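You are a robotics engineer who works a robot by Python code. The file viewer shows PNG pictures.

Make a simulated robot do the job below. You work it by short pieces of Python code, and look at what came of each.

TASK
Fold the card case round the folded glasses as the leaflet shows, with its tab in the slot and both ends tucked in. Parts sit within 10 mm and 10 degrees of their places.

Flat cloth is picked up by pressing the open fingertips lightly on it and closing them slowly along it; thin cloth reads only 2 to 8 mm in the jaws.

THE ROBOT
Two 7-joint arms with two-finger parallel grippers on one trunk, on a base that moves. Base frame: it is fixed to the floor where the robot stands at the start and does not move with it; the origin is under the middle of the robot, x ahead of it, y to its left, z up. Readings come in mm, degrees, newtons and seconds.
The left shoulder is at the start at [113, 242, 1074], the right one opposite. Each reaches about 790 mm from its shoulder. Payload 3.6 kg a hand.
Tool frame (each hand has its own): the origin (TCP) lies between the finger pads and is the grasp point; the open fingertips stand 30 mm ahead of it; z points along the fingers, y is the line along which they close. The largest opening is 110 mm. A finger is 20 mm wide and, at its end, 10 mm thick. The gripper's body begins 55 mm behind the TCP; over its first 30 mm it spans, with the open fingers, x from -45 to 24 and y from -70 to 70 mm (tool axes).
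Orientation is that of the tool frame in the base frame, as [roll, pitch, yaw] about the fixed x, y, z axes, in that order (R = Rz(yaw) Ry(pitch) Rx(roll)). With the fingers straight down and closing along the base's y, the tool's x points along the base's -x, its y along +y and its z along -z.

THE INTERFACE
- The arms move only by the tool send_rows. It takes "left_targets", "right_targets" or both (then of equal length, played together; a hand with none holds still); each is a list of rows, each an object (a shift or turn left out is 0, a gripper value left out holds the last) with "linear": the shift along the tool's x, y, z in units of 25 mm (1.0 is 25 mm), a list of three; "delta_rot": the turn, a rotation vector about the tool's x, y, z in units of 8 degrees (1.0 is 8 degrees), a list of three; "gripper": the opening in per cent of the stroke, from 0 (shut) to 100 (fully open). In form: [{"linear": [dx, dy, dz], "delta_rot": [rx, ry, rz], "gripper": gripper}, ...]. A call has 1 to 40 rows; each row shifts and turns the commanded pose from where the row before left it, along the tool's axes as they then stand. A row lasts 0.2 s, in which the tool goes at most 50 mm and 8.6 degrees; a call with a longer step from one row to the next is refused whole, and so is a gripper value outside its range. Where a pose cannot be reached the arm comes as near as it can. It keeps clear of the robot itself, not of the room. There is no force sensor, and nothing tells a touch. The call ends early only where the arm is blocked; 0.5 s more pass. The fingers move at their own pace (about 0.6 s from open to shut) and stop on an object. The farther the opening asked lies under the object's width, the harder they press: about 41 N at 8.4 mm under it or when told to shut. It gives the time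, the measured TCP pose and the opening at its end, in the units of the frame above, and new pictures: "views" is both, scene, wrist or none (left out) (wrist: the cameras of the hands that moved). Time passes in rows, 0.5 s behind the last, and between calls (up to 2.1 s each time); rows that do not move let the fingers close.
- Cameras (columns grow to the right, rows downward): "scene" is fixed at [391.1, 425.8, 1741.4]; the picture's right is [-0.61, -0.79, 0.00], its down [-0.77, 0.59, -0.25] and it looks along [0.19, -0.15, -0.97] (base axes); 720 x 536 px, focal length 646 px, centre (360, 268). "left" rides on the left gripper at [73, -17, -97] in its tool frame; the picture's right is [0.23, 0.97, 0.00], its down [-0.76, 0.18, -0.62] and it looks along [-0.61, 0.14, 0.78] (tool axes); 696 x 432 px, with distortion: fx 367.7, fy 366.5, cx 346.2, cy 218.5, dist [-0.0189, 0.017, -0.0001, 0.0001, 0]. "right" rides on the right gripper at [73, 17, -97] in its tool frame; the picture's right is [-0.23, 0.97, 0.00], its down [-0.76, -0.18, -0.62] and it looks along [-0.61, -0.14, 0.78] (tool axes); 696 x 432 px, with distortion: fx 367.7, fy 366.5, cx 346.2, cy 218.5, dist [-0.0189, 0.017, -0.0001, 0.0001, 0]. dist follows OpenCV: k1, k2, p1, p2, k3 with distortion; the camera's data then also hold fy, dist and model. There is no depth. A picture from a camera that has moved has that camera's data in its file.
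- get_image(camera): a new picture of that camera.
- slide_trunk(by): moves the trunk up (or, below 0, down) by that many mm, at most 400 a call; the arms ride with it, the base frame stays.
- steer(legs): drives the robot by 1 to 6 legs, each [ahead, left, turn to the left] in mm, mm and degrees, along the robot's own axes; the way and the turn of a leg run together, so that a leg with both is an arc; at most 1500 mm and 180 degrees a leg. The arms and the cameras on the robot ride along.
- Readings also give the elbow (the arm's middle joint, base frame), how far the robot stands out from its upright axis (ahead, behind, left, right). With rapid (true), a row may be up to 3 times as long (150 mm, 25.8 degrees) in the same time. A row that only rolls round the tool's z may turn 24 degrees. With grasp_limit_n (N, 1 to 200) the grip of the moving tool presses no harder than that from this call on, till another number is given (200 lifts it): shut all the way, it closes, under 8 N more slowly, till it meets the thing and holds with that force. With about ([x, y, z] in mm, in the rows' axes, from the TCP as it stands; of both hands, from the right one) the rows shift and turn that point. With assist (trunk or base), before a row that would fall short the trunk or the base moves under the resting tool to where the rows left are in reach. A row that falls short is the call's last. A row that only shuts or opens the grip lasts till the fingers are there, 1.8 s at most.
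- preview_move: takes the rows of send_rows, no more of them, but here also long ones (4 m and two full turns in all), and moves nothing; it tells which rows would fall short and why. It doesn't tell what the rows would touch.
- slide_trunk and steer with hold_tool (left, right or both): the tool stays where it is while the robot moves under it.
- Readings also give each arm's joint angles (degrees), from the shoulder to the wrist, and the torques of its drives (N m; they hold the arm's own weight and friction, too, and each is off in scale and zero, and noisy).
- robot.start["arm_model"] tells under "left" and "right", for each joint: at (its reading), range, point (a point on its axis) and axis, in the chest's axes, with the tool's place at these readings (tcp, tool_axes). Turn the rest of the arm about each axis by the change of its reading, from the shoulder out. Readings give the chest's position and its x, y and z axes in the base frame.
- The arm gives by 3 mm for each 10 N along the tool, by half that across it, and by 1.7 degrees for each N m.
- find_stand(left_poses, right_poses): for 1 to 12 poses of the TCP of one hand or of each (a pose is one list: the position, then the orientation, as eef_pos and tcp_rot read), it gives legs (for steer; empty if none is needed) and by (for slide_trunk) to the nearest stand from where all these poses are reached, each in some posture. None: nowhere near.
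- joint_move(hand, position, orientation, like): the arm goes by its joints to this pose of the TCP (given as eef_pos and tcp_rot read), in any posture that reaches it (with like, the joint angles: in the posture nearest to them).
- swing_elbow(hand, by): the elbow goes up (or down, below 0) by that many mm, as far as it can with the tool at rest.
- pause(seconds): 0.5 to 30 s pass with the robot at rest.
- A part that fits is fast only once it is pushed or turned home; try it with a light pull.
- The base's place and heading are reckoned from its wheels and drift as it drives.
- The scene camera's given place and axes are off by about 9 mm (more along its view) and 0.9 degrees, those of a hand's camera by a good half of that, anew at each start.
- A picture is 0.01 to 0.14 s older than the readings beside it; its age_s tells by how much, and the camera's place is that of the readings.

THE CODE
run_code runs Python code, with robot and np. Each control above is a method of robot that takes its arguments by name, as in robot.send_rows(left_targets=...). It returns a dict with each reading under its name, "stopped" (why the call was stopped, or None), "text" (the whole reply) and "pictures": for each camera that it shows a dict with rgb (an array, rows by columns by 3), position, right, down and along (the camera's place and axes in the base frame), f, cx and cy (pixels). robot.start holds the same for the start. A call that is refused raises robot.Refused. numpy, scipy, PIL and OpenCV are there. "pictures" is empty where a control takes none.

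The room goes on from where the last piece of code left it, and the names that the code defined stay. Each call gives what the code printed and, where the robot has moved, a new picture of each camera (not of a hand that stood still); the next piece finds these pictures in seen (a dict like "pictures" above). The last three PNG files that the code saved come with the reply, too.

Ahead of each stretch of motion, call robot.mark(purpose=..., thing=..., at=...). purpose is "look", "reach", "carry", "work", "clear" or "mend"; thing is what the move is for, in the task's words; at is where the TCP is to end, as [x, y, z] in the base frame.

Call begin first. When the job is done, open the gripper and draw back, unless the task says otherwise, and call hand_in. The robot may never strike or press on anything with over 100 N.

Request:
begin()

```text
The code runs in /workdir/runs/start0.
t: 0.0
left_eef_pos: [394.4, 340.5, 1071.6]
left_tcp_rot: [180.0, 0.0, -179.9]
left_gripper_width: 110.2
left_joint angles: [17.0, 133.5, 12.1, 119.8, 163.2, -95.2, 58.4]
left_joint torques: [4.99, 5.18, 3.53, -5.12, -0.1, -0.06, -0.07]
left_elbow: [135.2, 466.6, 1292.3]
right_eef_pos: [407.9, -55.4, 1080.2]
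right_tcp_rot: [179.9, -0.1, -180.0]
right_gripper_width: 109.8
right_joint angles: [138.8, 23.6, -90.0, 108.1, -93.9, 113.9, -132.1]
right_joint torques: [13.76, -0.62, 7.7, -3.5, -0.04, -0.04, 0.1]
right_elbow: [363.7, -338.9, 1240.2]
trunk travel left (down, up): [-192.0, 571.0]
robot x, y, heading: [-3.0, 0.5, 0.1]
stands out: [467.0, 273.0, 542.0, 394.0]
chest position: [95.5, -0.5, 1079.2]
chest axes: [[0.9654, 0.0, -0.2609], [0.0, 1.0, -0.0001], [0.2609, 0.0001, 0.9654]]
at 0 s; pictures: scene, right, left
```

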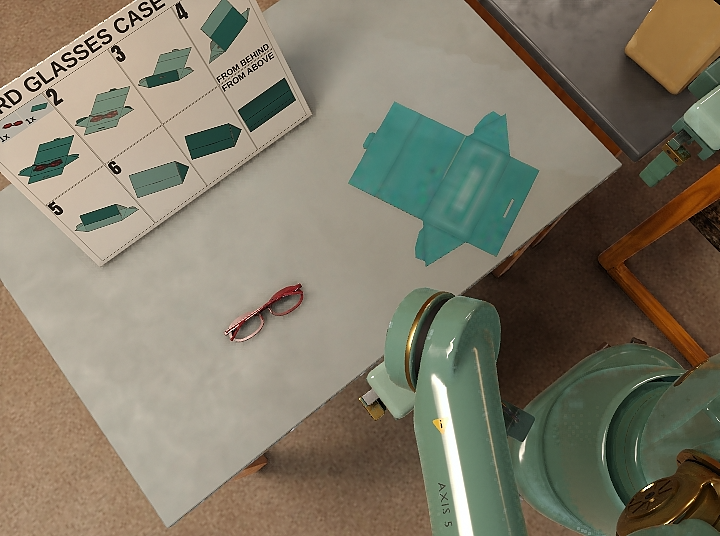

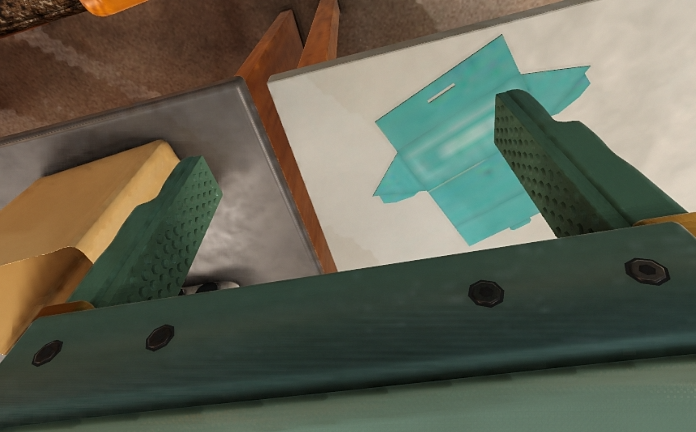

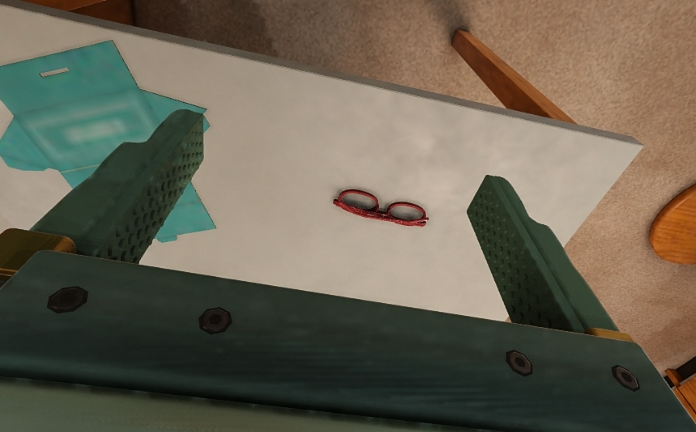

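```python
from PIL import Image
import cv2, os
print(os.getcwd())
S=robot.start
print(S.keys())
for k,v in S['pictures'].items():
    print(k,{a:(b if a!='rgb' else b.shape) for a,b in v.items()})
def crop(rgb,box,s,name):
    im=Image.fromarray(rgb).crop(box); im=im.resize((int(im.width*s),int(im.height*s)),Image.LANCZOS); im.save(name)
sc=S['pictures']['scene']['rgb']
crop(sc,(0,0,320,270),4.5,'leaf.png')
crop(sc,(330,85,560,280),5,'card.png')
print(S['arm_model'])
```

```text
/workdir/runs/start0
dict_keys(['stopped', 'text', 't', 'left_eef_pos', 'left_tcp_rot', 'left_gripper_width', 'left_joint angles', 'left_joint torques', 'left_elbow', 'right_eef_pos', 'right_tcp_rot', 'right_gripper_width', 'right_joint angles', 'right_joint torques', 'right_elbow', 'trunk travel left (down, up)', 'robot x, y, heading', 'stands out', 'chest position', 'chest axes', 'pictures', 'arm_model'])
scene {'position': array([ 391.1,  425.8, 1741.4]), 'right': array([-0.6137, -0.7896,  0.    ]), 'down': array([-0.7651,  0.5947, -0.2468]), 'along': array([ 0.1948, -0.1514, -0.9691]), 'f': 646.2, 'cx': 360.0, 'cy': 268.0, 'age_s': 0.091, 'rgb': (536, 720, 3)}
right {'position': array([ 336.1,  -39.2, 1177.5]), 'right': array([ 0.2266,  0.974 , -0.0015]), 'down': array([ 0.7627, -0.1765,  0.6222]), 'along': array([ 0.6058, -0.1421, -0.7828]), 'f': 367.7, 'cx': 346.2, 'cy': 218.5, 'fy': 366.5, 'dist': array([-0.0189,  0.017 , -0.0001,  0.0001,  0.    ]), 'model': 'radial', 'age_s': 0.066, 'rgb': (432, 696, 3)}
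left {'position': array([ 322.1,  323.9, 1168.9]), 'right': array([-0.2287,  0.9735,  0.0016]), 'down': array([0.7608, 0.1778, 0.6241]), 'along': array([ 0.6072,  0.1439, -0.7813]), 'f': 367.7, 'cx': 346.2, 'cy': 218.5, 'fy': 366.5, 'dist': array([-0.0189,  0.017 , -0.0001,  0.0001,  0.    ]), 'model': 'radial', 'age_s': 0.089, 'rgb': (432, 696, 3)}
{'left': {'at': [17.02, 133.54, 12.14, 119.82, 163.18, -95.21, 58.42], 'range': [[-66.0, 170.0], [-23.0, 147.0], [-147.0, 147.0], [2.0, 144.0], [-164.0, 164.0], [-164.0, 164.0], [-172.0, 172.0]], 'point': [[19.3, 173.6, 0.2], [19.3, 241.6, 0.2], [0.4, 309.4, 61.8], [-17.8, 463.5, 218.3], [70.5, 434.9, 245.6], [241.3, 339.7, 254.9], [255.7, 339.8, 201.9]], 'axis': [[0.0, -1.0, -0.0001], [0.956, 0.0, 0.2933], [0.202, -0.7248, -0.6586], [0.4089, 0.6735, -0.6158], [-0.8726, 0.4862, -0.0477], [-0.8423, -0.4546, 0.2896], [-0.2617, -0.0006, 0.9652]], 'slides': [False, False, False, False, False, False, False], 'tcp': [291.1, 339.8, 71.6], 'tool_axes': [[-0.9652, -0.0012, -0.2617], [-0.0013, 1.0, 0.0003], [0.2617, 0.0006, -0.9652]]}, 'right': {'at': [138.8, 23.6, -89.95, 108.13, -93.92, 113.9, -132.08], 'range': [[-66.0, 170.0], [-23.0, 147.0], [-147.0, 147.0], [2.0, 144.0], [-164.0, 164.0], [-164.0, 164.0], [-172.0, 172.0]], 'point': [[19.3, -173.8, 0.1], [19.3, -241.8, 0.1], [75.8, -279.3, 64.7], [215.2, -340.0, 224.2], [240.0, -251.1, 252.7], [252.2, -56.1, 266.9], [266.5, -56.1, 213.8]], 'axis': [[0.0, -1.0, -0.0001], [0.7528, 0.0001, -0.6582], [0.6032, -0.4004, 0.6898], [-0.7531, -0.0009, 0.658], [0.0621, 0.9954, 0.0724], [-0.4902, 0.5804, -0.6503], [0.2606, 0.0002, -0.9655]], 'slides': [False, False, False, False, False, False, False], 'tcp': [301.7, -56.1, 83.4], 'tool_axes': [[-0.9655, -0.0001, -0.2606], [-0.0002, 1.0, 0.0001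], [0.2606, 0.0002, -0.9655]]}}
at 0 s; pictures: leaf.png, card.png
```

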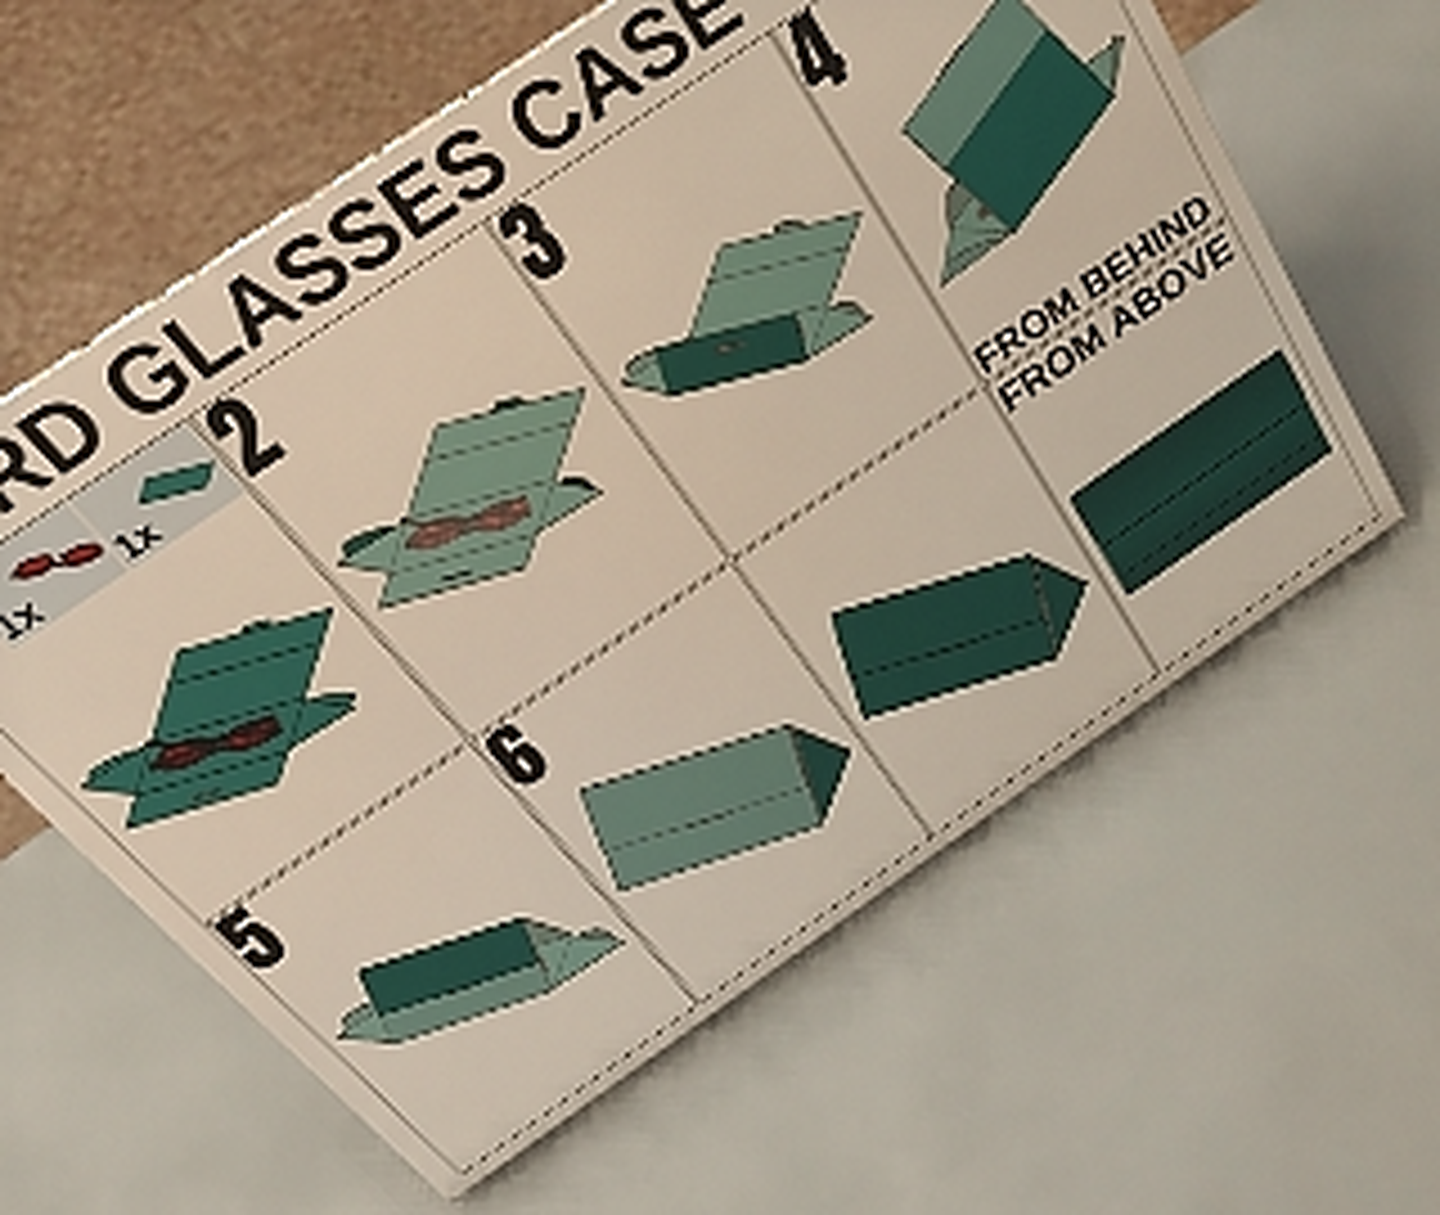

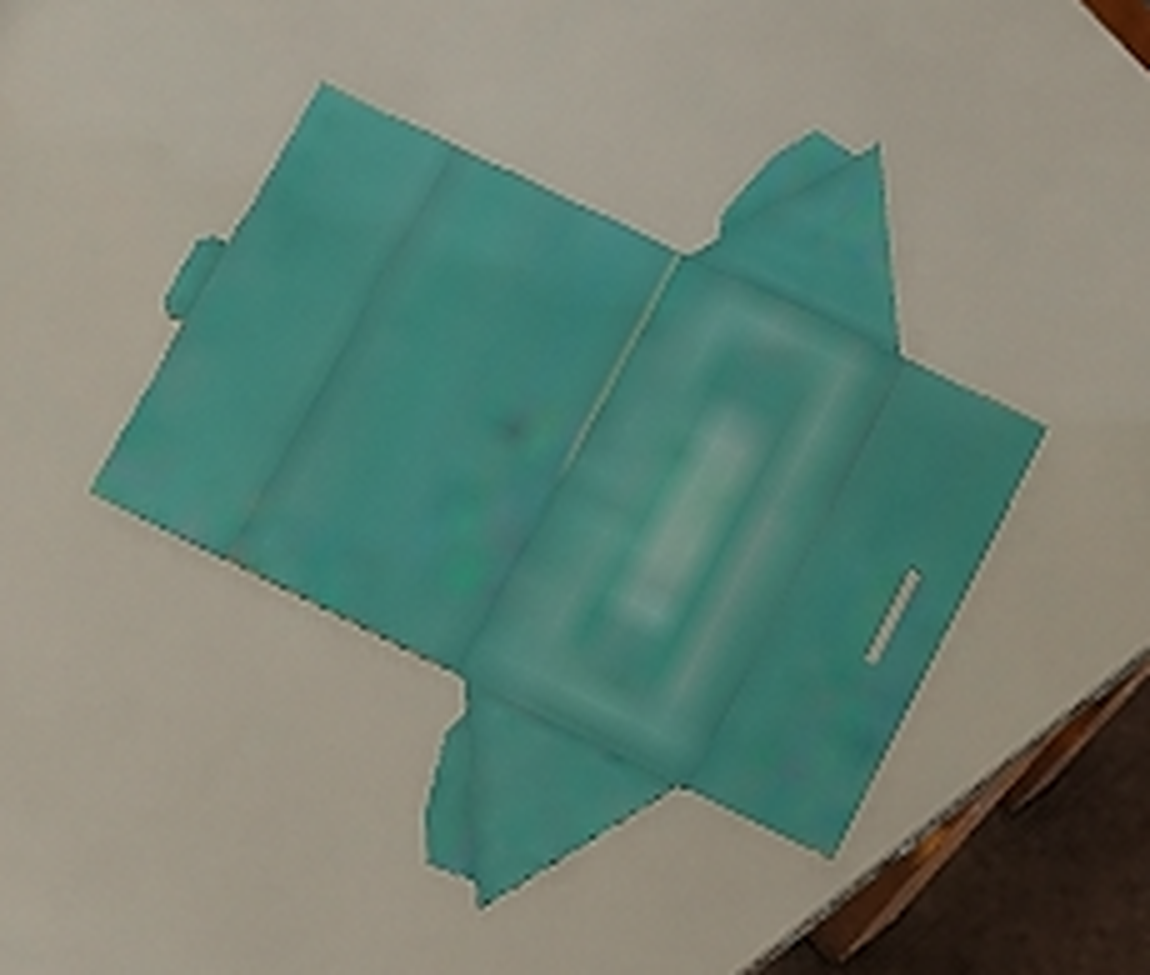

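```python
def avg(cam,n=8):
    ps=[robot.get_image(camera=cam) for i in range(n)]
    p=dict(ps[0]['pictures'][cam])
    p['rgb']=np.mean([q['pictures'][cam]['rgb'].astype(float) for q in ps],0).round().astype(np.uint8)
    return p,ps
P0={}
for c in ['scene','left','right']:
    P0[c],ps=avg(c,6)
print(ps[-1]['text'])
sc=P0['scene']['rgb']
# leaflet rectification
src=np.float32([[454/4.5,1195/4.5],[1403/4.5,517/4.5],[775/4.5,33/4.5],[195/4.5,418/4.5]])
# bottom-left, bottom-right, top at 3/4, top at 1/4
dst=np.float32([[20,1000],[1820,1000],[1370,150],[480,150]])
H=cv2.getPerspectiveTransform(src,dst)
w=cv2.warpPerspective(sc,H,(1850,1050),flags=cv2.INTER_CUBIC)
Image.fromarray(w).save('leaf.png')
crop(P0['left']['rgb'],(0,20,240,260),5,'l.png')
crop(P0['right']['rgb'],(350,20,610,260),5,'r.png')
```

```text
taken
at 0 s; pictures: leaf.png, l.png, r.png
```

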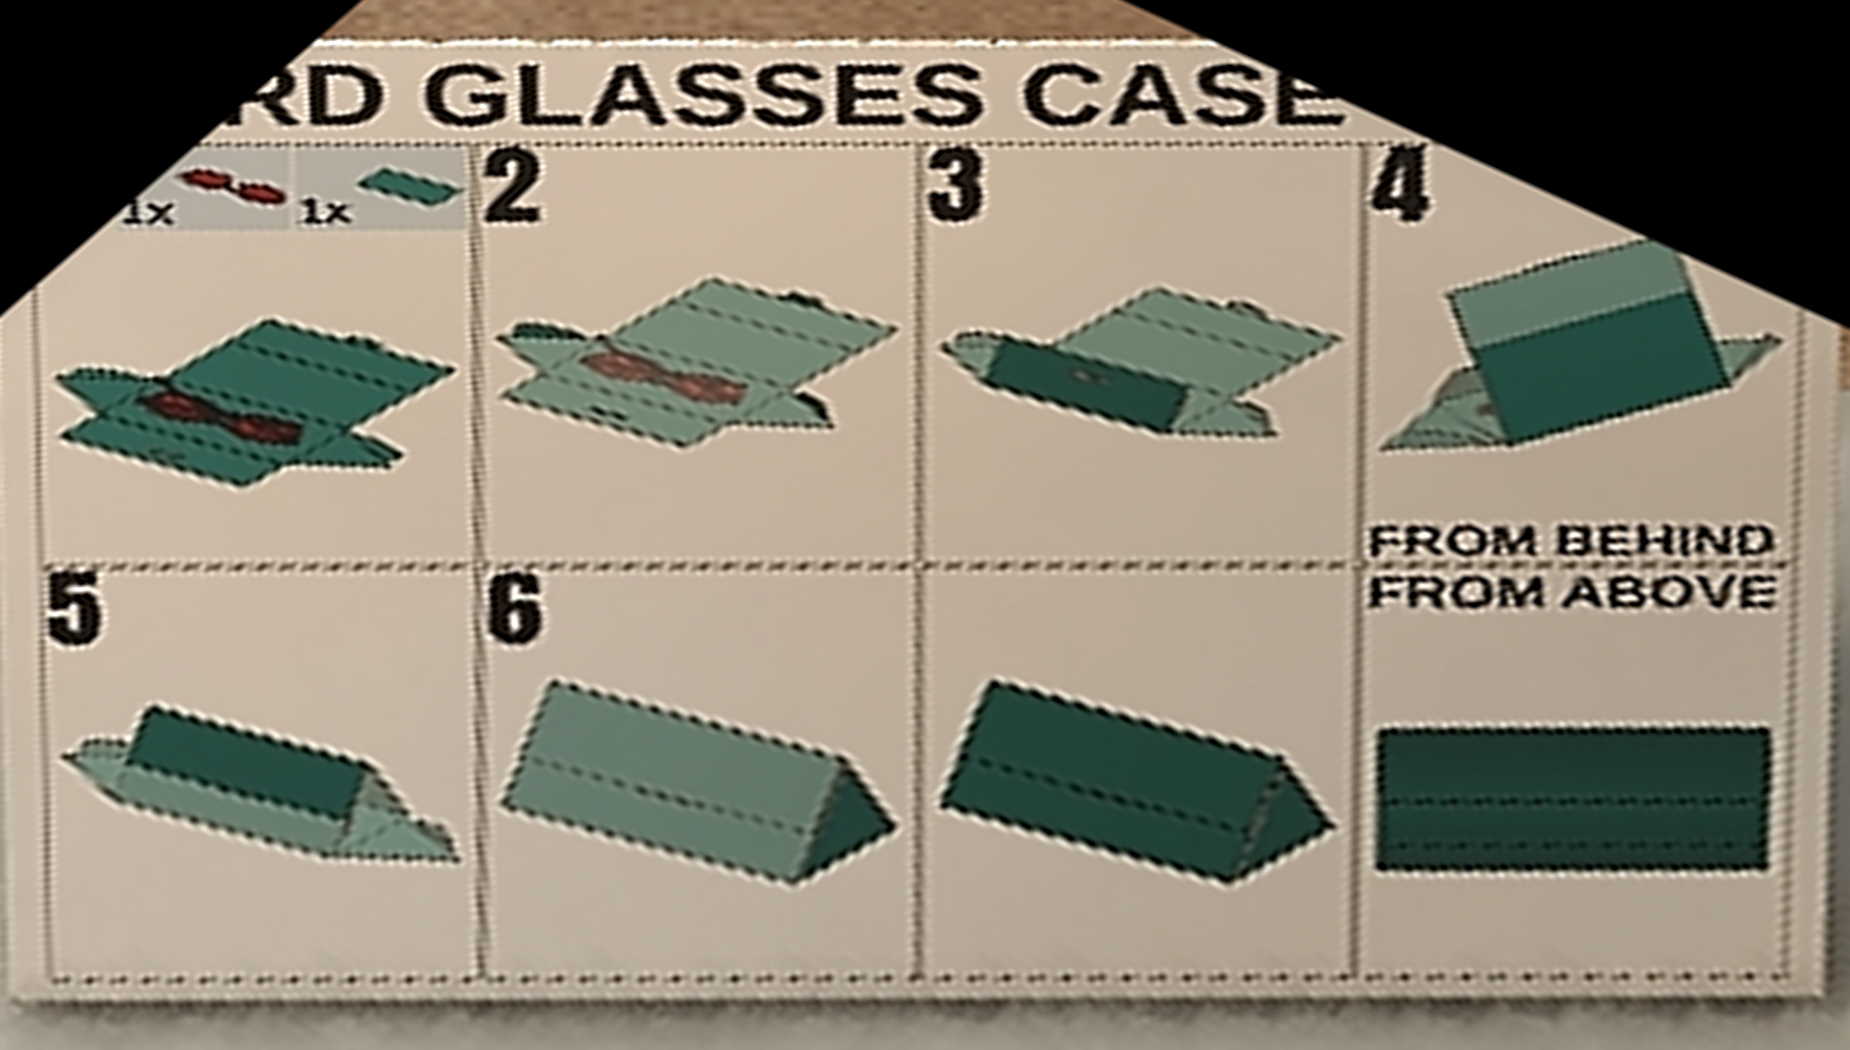

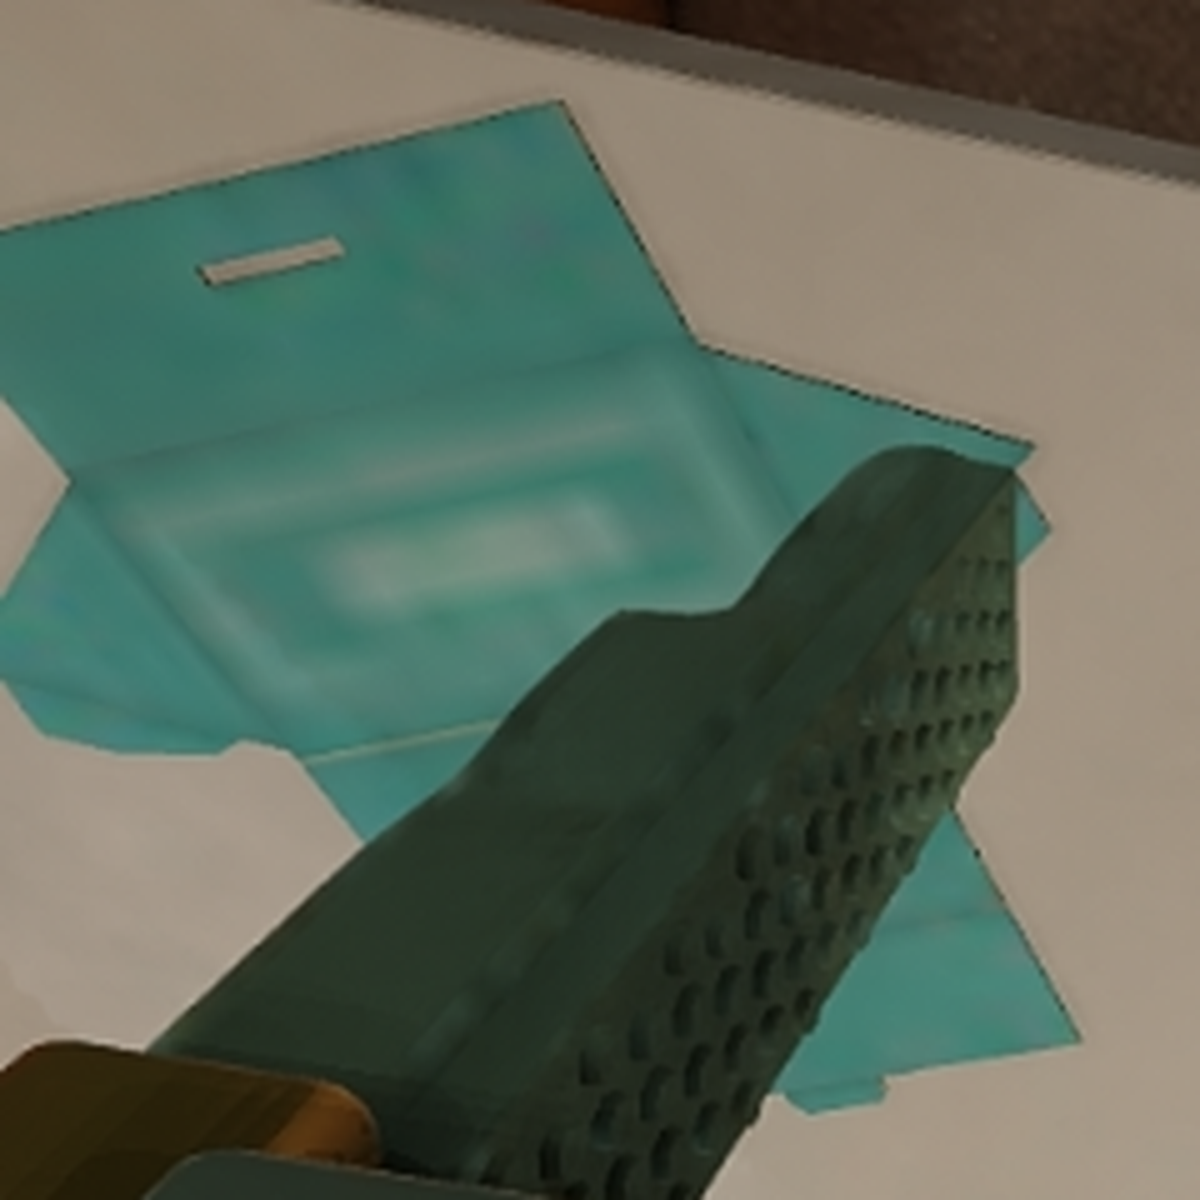

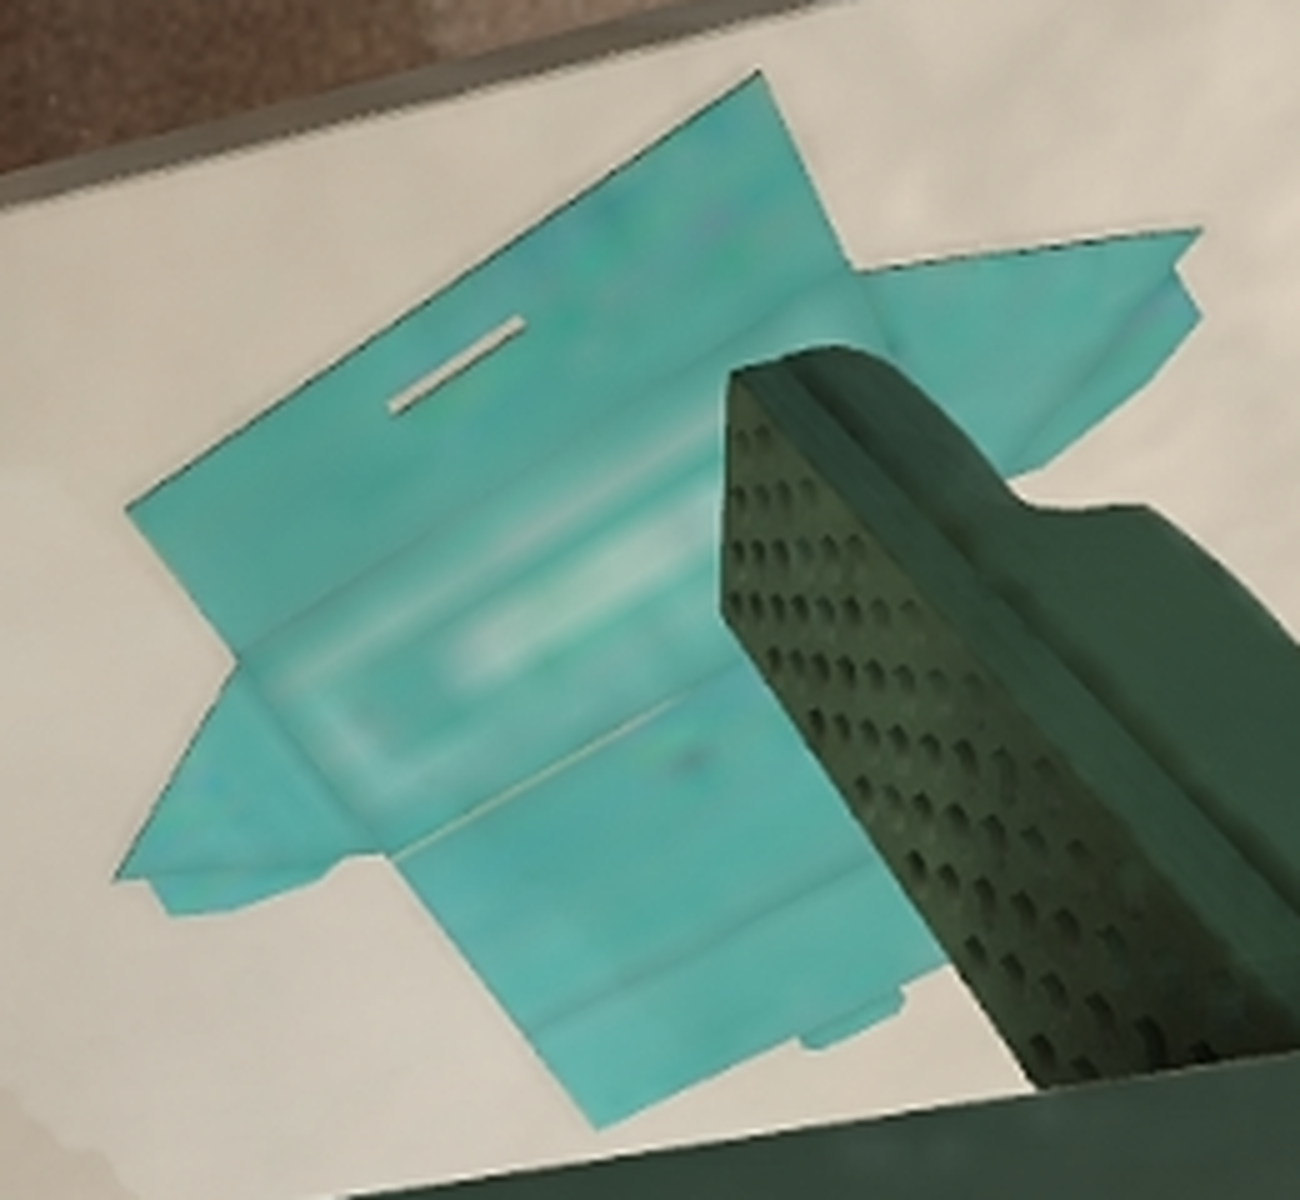

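```python
from scipy.spatial.transform import Rotation as Rot
from scipy.optimize import least_squares
np.set_printoptions(precision=2,suppress=True,linewidth=160)
def KD(p):
    K=np.array([[p['f'],0,p['cx']],[0,p.get('fy',p['f']),p['cy']],[0,0,1.]]); return K,np.array(p.get('dist',np.zeros(5)),float)
def camR(p): return np.array([p['right'],p['down'],p['along']],float).T
def ray(p,uv):
    K,D=KD(p); n=cv2.undistortPoints(np.array([[uv]],float),K,D)[0,0]
    d=camR(p)@np.array([n[0],n[1],1.]); return np.array(p['position'],float),d/np.linalg.norm(d)
def proj(p,X):
    X=np.atleast_2d(np.array(X,float)); K,D=KD(p)
    Y=(X-p['position'])@camR(p)
    return cv2.projectPoints(Y.reshape(-1,1,3),np.zeros(3),np.zeros(3),K,D)[0][:,0]
def onz(p,uv,z):
    o,d=ray(p,uv); return o+d*(z-o[2])/d[2]
def tri(obs):
    A=np.zeros((3,3));b=np.zeros(3);rs=[ray(p,uv) for p,uv in obs]
    for o,d in rs:
        M=np.eye(3)-np.outer(d,d);A+=M;b+=M@o
    X=np.linalg.solve(A,b); return X,[round(float(np.linalg.norm(np.cross(X-o,d))),1) for o,d in rs]
s_=lambda u,v:(330+u/5,85+v/5); l_=lambda u,v:(u/5,20+v/5); r_=lambda u,v:(350+u/5,20+v/5)
F={'A':dict(scene=s_(832,858),left=l_(562,100),right=r_(760,70)),
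'B':dict(scene=s_(1047,428),right=r_(125,510)),
'C':dict(scene=s_(682,786),left=l_(698,344),right=r_(852,270)),
'D':dict(scene=s_(900,353),left=l_(72,483),right=r_(238,658)),
'E':dict(scene=s_(683,254),left=l_(300,760),right=r_(388,857)),
'G':dict(scene=s_(482,910),left=l_(1036,443),right=r_(1203,228)),
'H':dict(scene=s_(880,142),right=r_(114,881)),
'I':dict(scene=s_(90,491),left=l_(1082,1041)),
'J':dict(scene=s_(324,82),right=r_(598,1132)),
's1':dict(scene=s_(870,662),left=l_(340,245),right=r_(523,320)),
's2':dict(scene=s_(917,570),left=l_(204,277),right=r_(390,410))}
for k,f in F.items():
    print(k,*tri([(P0[c],uv) for c,uv in f.items()]), tri([(P0[c],f[c]) for c in ('left','right')]) if len(f)==3 else '')
crop(P0['left']['rgb'],(315,165,445,245),9,'l.png')
crop(P0['scene']['rgb'],(210,270,320,355),10,'g.png')
```

```text
A [466.87  98.89 750.61] [11.1, 7.3, 8.1] (array([465.57, 104.05, 745.13]), [4.7, 4.7])
B [530.43 -52.18 761.26] [9.1, 9.1] 
C [514.61 120.94 750.17] [11.0, 7.2, 7.8] (array([513.9 , 126.23, 744.71]), [4.5, 4.5])
D [586.06 -31.89 744.91] [12.9, 7.0, 10.1] (array([584.52, -25.87, 741.62]), [5.5, 5.5])
E [658.44   1.6  744.69] [12.5, 7.3, 9.1] (array([658.39,   7.23, 740.26]), [5.0, 5.0])
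G [521.38 196.85 751.91] [10.6, 7.0, 6.9] (array([520.78, 202.47, 746.04]), [3.7, 3.7])
H [642.79 -77.28 754.42] [10.3, 10.3] 
I [717.7  205.86 742.89] [8.8, 8.8] 
J [774.71  54.88 752.78] [10.3, 10.3] 
s1 [509.66  46.53 749.61] [11.2, 6.8, 8.3] (array([508.56,  51.59, 745.09]), [4.7, 4.7])
s2 [524.73  14.16 748.14] [11.8, 7.1, 8.4] (array([523.92,  19.44, 743.5 ]), [4.6, 4.6])
at 0 s; pictures: l.png, g.png
```

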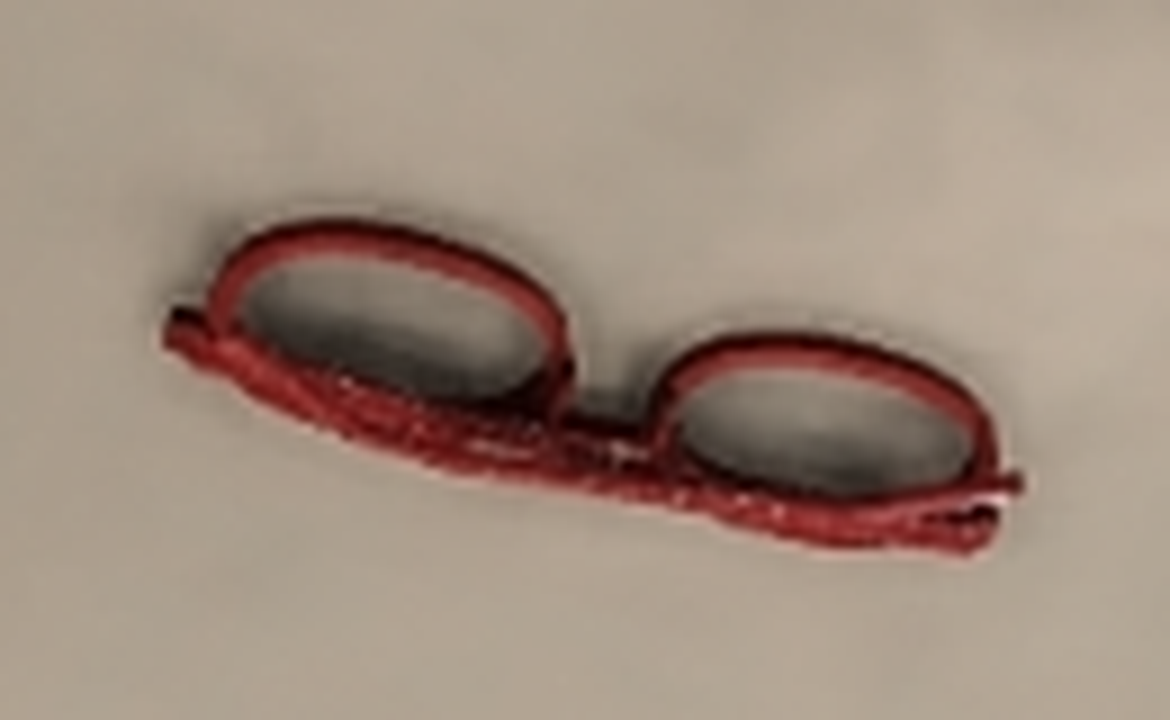

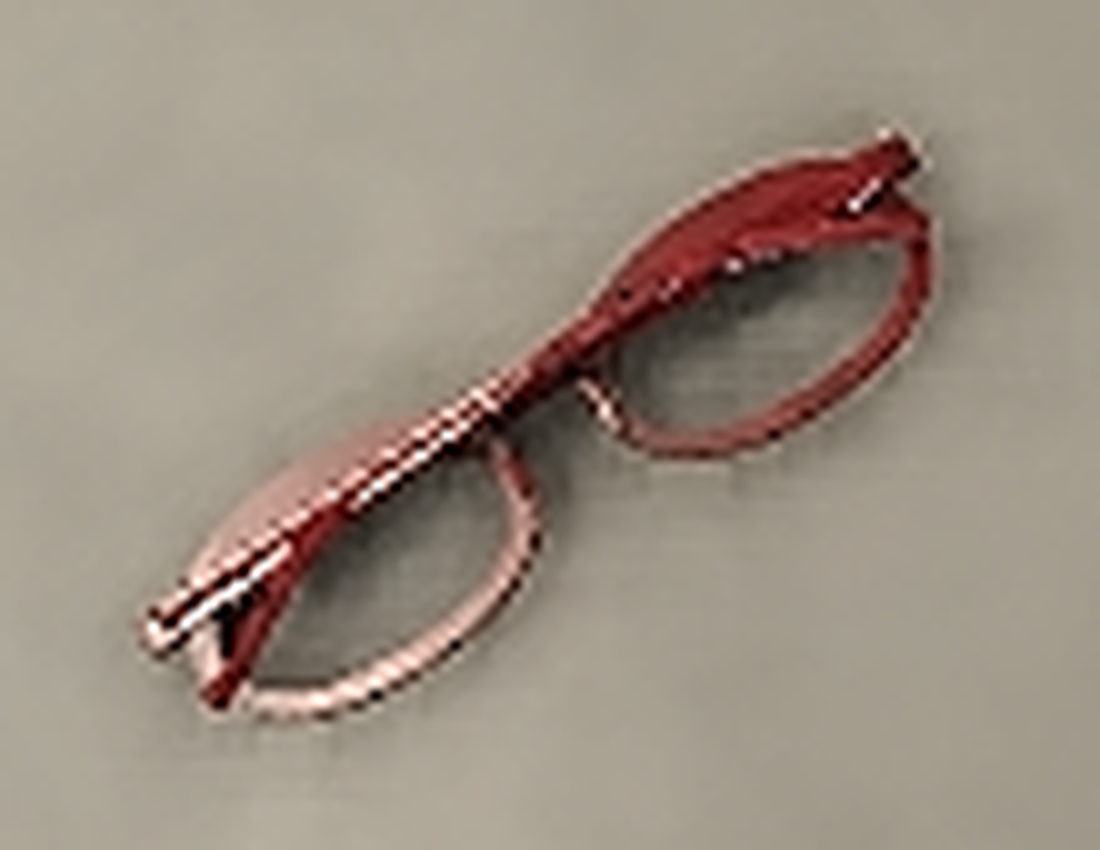

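```python
def topview(p,z,c,ang,half,s=4,grid=10):
    # image: up = direction ang (deg), right = ang-90
    a=np.radians(ang); up=np.array([np.cos(a),np.sin(a),0]); rt=np.array([np.sin(a),-np.cos(a),0])
    W,Hh=int(2*half[0]*s),int(2*half[1]*s)
    u,v=np.meshgrid((np.arange(W)+.5)/s-half[0],half[1]-(np.arange(Hh)+.5)/s)
    X=np.array([c[0],c[1],z])+u[...,None]*rt+v[...,None]*up
    K,D=KD(p);Y=(X-p['position'])@camR(p);x=Y[...,0]/Y[...,2];y=Y[...,1]/Y[...,2];r2=x*x+y*y;k=1+D[0]*r2+D[1]*r2*r2
    mx=K[0,0]*x*k+K[0,2]-.5;my=K[1,1]*y*k+K[1,2]-.5
    im=cv2.remap(p['rgb'],mx.astype(np.float32),my.astype(np.float32),cv2.INTER_CUBIC)
    if grid:
        for g in range(-int(half[0]//grid)*grid,int(half[0])+1,grid):
            for h in range(-int(half[1]//grid)*grid,int(half[1])+1,grid):
                big=(g%50==0 and h%50==0)
                cv2.circle(im,(int((g+half[0])*s),int((half[1]-h)*s)),3 if big else 1,(255,0,0) if big else (0,0,0),-1)
    return im
Z=746
pts={k:onz(P0['scene'],f['scene'],Z) for k,f in F.items()}
for k,v in pts.items():print(k,v)
d=pts['C']-pts['D'];ang=np.degrees(np.arctan2(d[1],d[0]))-90;print(ang,np.linalg.norm(d))
c=(pts['C']+pts['E'])/2;print(c)
im=topview(P0['scene'],Z,c+np.array([np.cos(np.radians(ang)),np.sin(np.radians(ang)),0])*50,ang,(170,160),4)
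Image.fromarray(im).save('top.png')
im=topview(P0['scene'],Z,(600,200),0,(600,450),1.2,50)
Image.fromarray(im).save('top2.png')
```

```text
A [472.36  86.8  746.  ]
B [540.37 -65.81 746.  ]
C [520.08 109.14 746.  ]
D [590.39 -45.08 746.  ]
E [662.09 -11.24 746.  ]
G [527.68 185.91 746.  ]
H [652.72 -90.55 746.  ]
I [716.91 197.56 746.  ]
J [785.76  44.07 746.  ]
s1 [514.72  33.91 746.  ]
s2 [529.22   0.99 746.  ]
24.506048496969314 169.4892242345579
[591.09  48.95 746.  ]
at 0 s; pictures: top.png, top2.png
```

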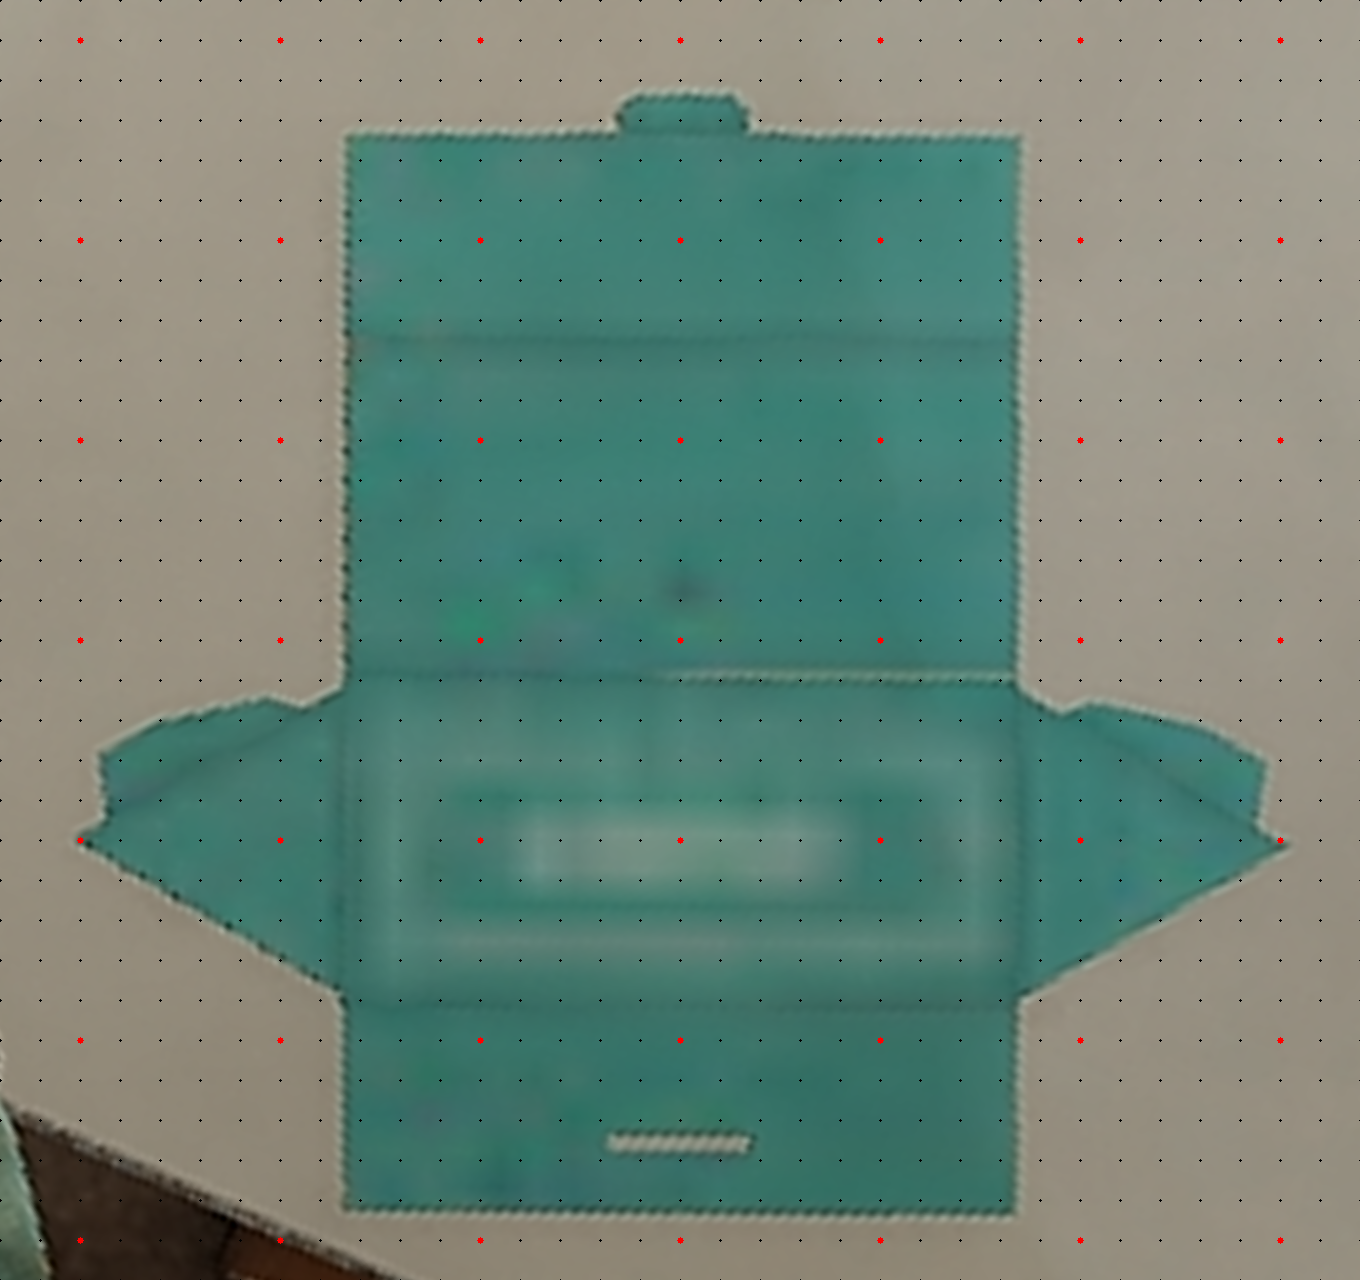

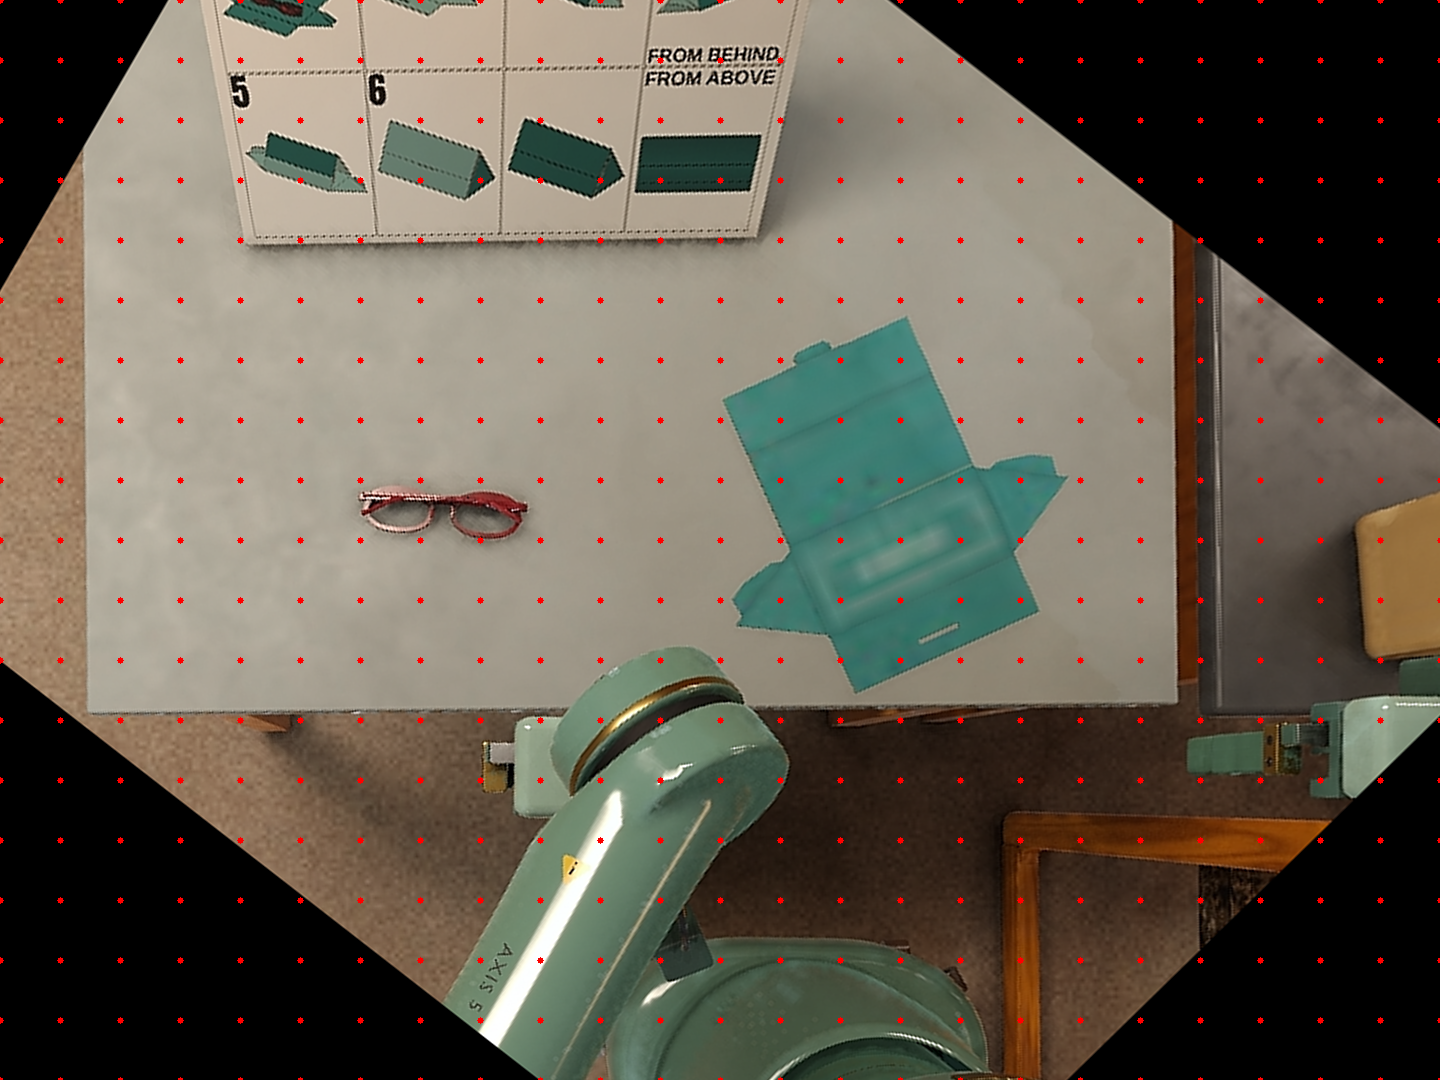

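```python
def warpbox(x0,y0,x1,y1,s,name):
    T=np.array([[s,0,-x0*s],[0,s,-y0*s],[0,0,1.]])
    w=cv2.warpPerspective(sc,T@H,(int((x1-x0)*s),int((y1-y0)*s)),flags=cv2.INTER_CUBIC)
    Image.fromarray(w).save(name)
warpbox(30,140,930,520,2,'a.png')
crop(sc,(0,85,145,195),11,'b.png')
warpbox(920,200,1800,520,2,'c.png')
```

```text
at 0 s; pictures: a.png, b.png, c.png
```

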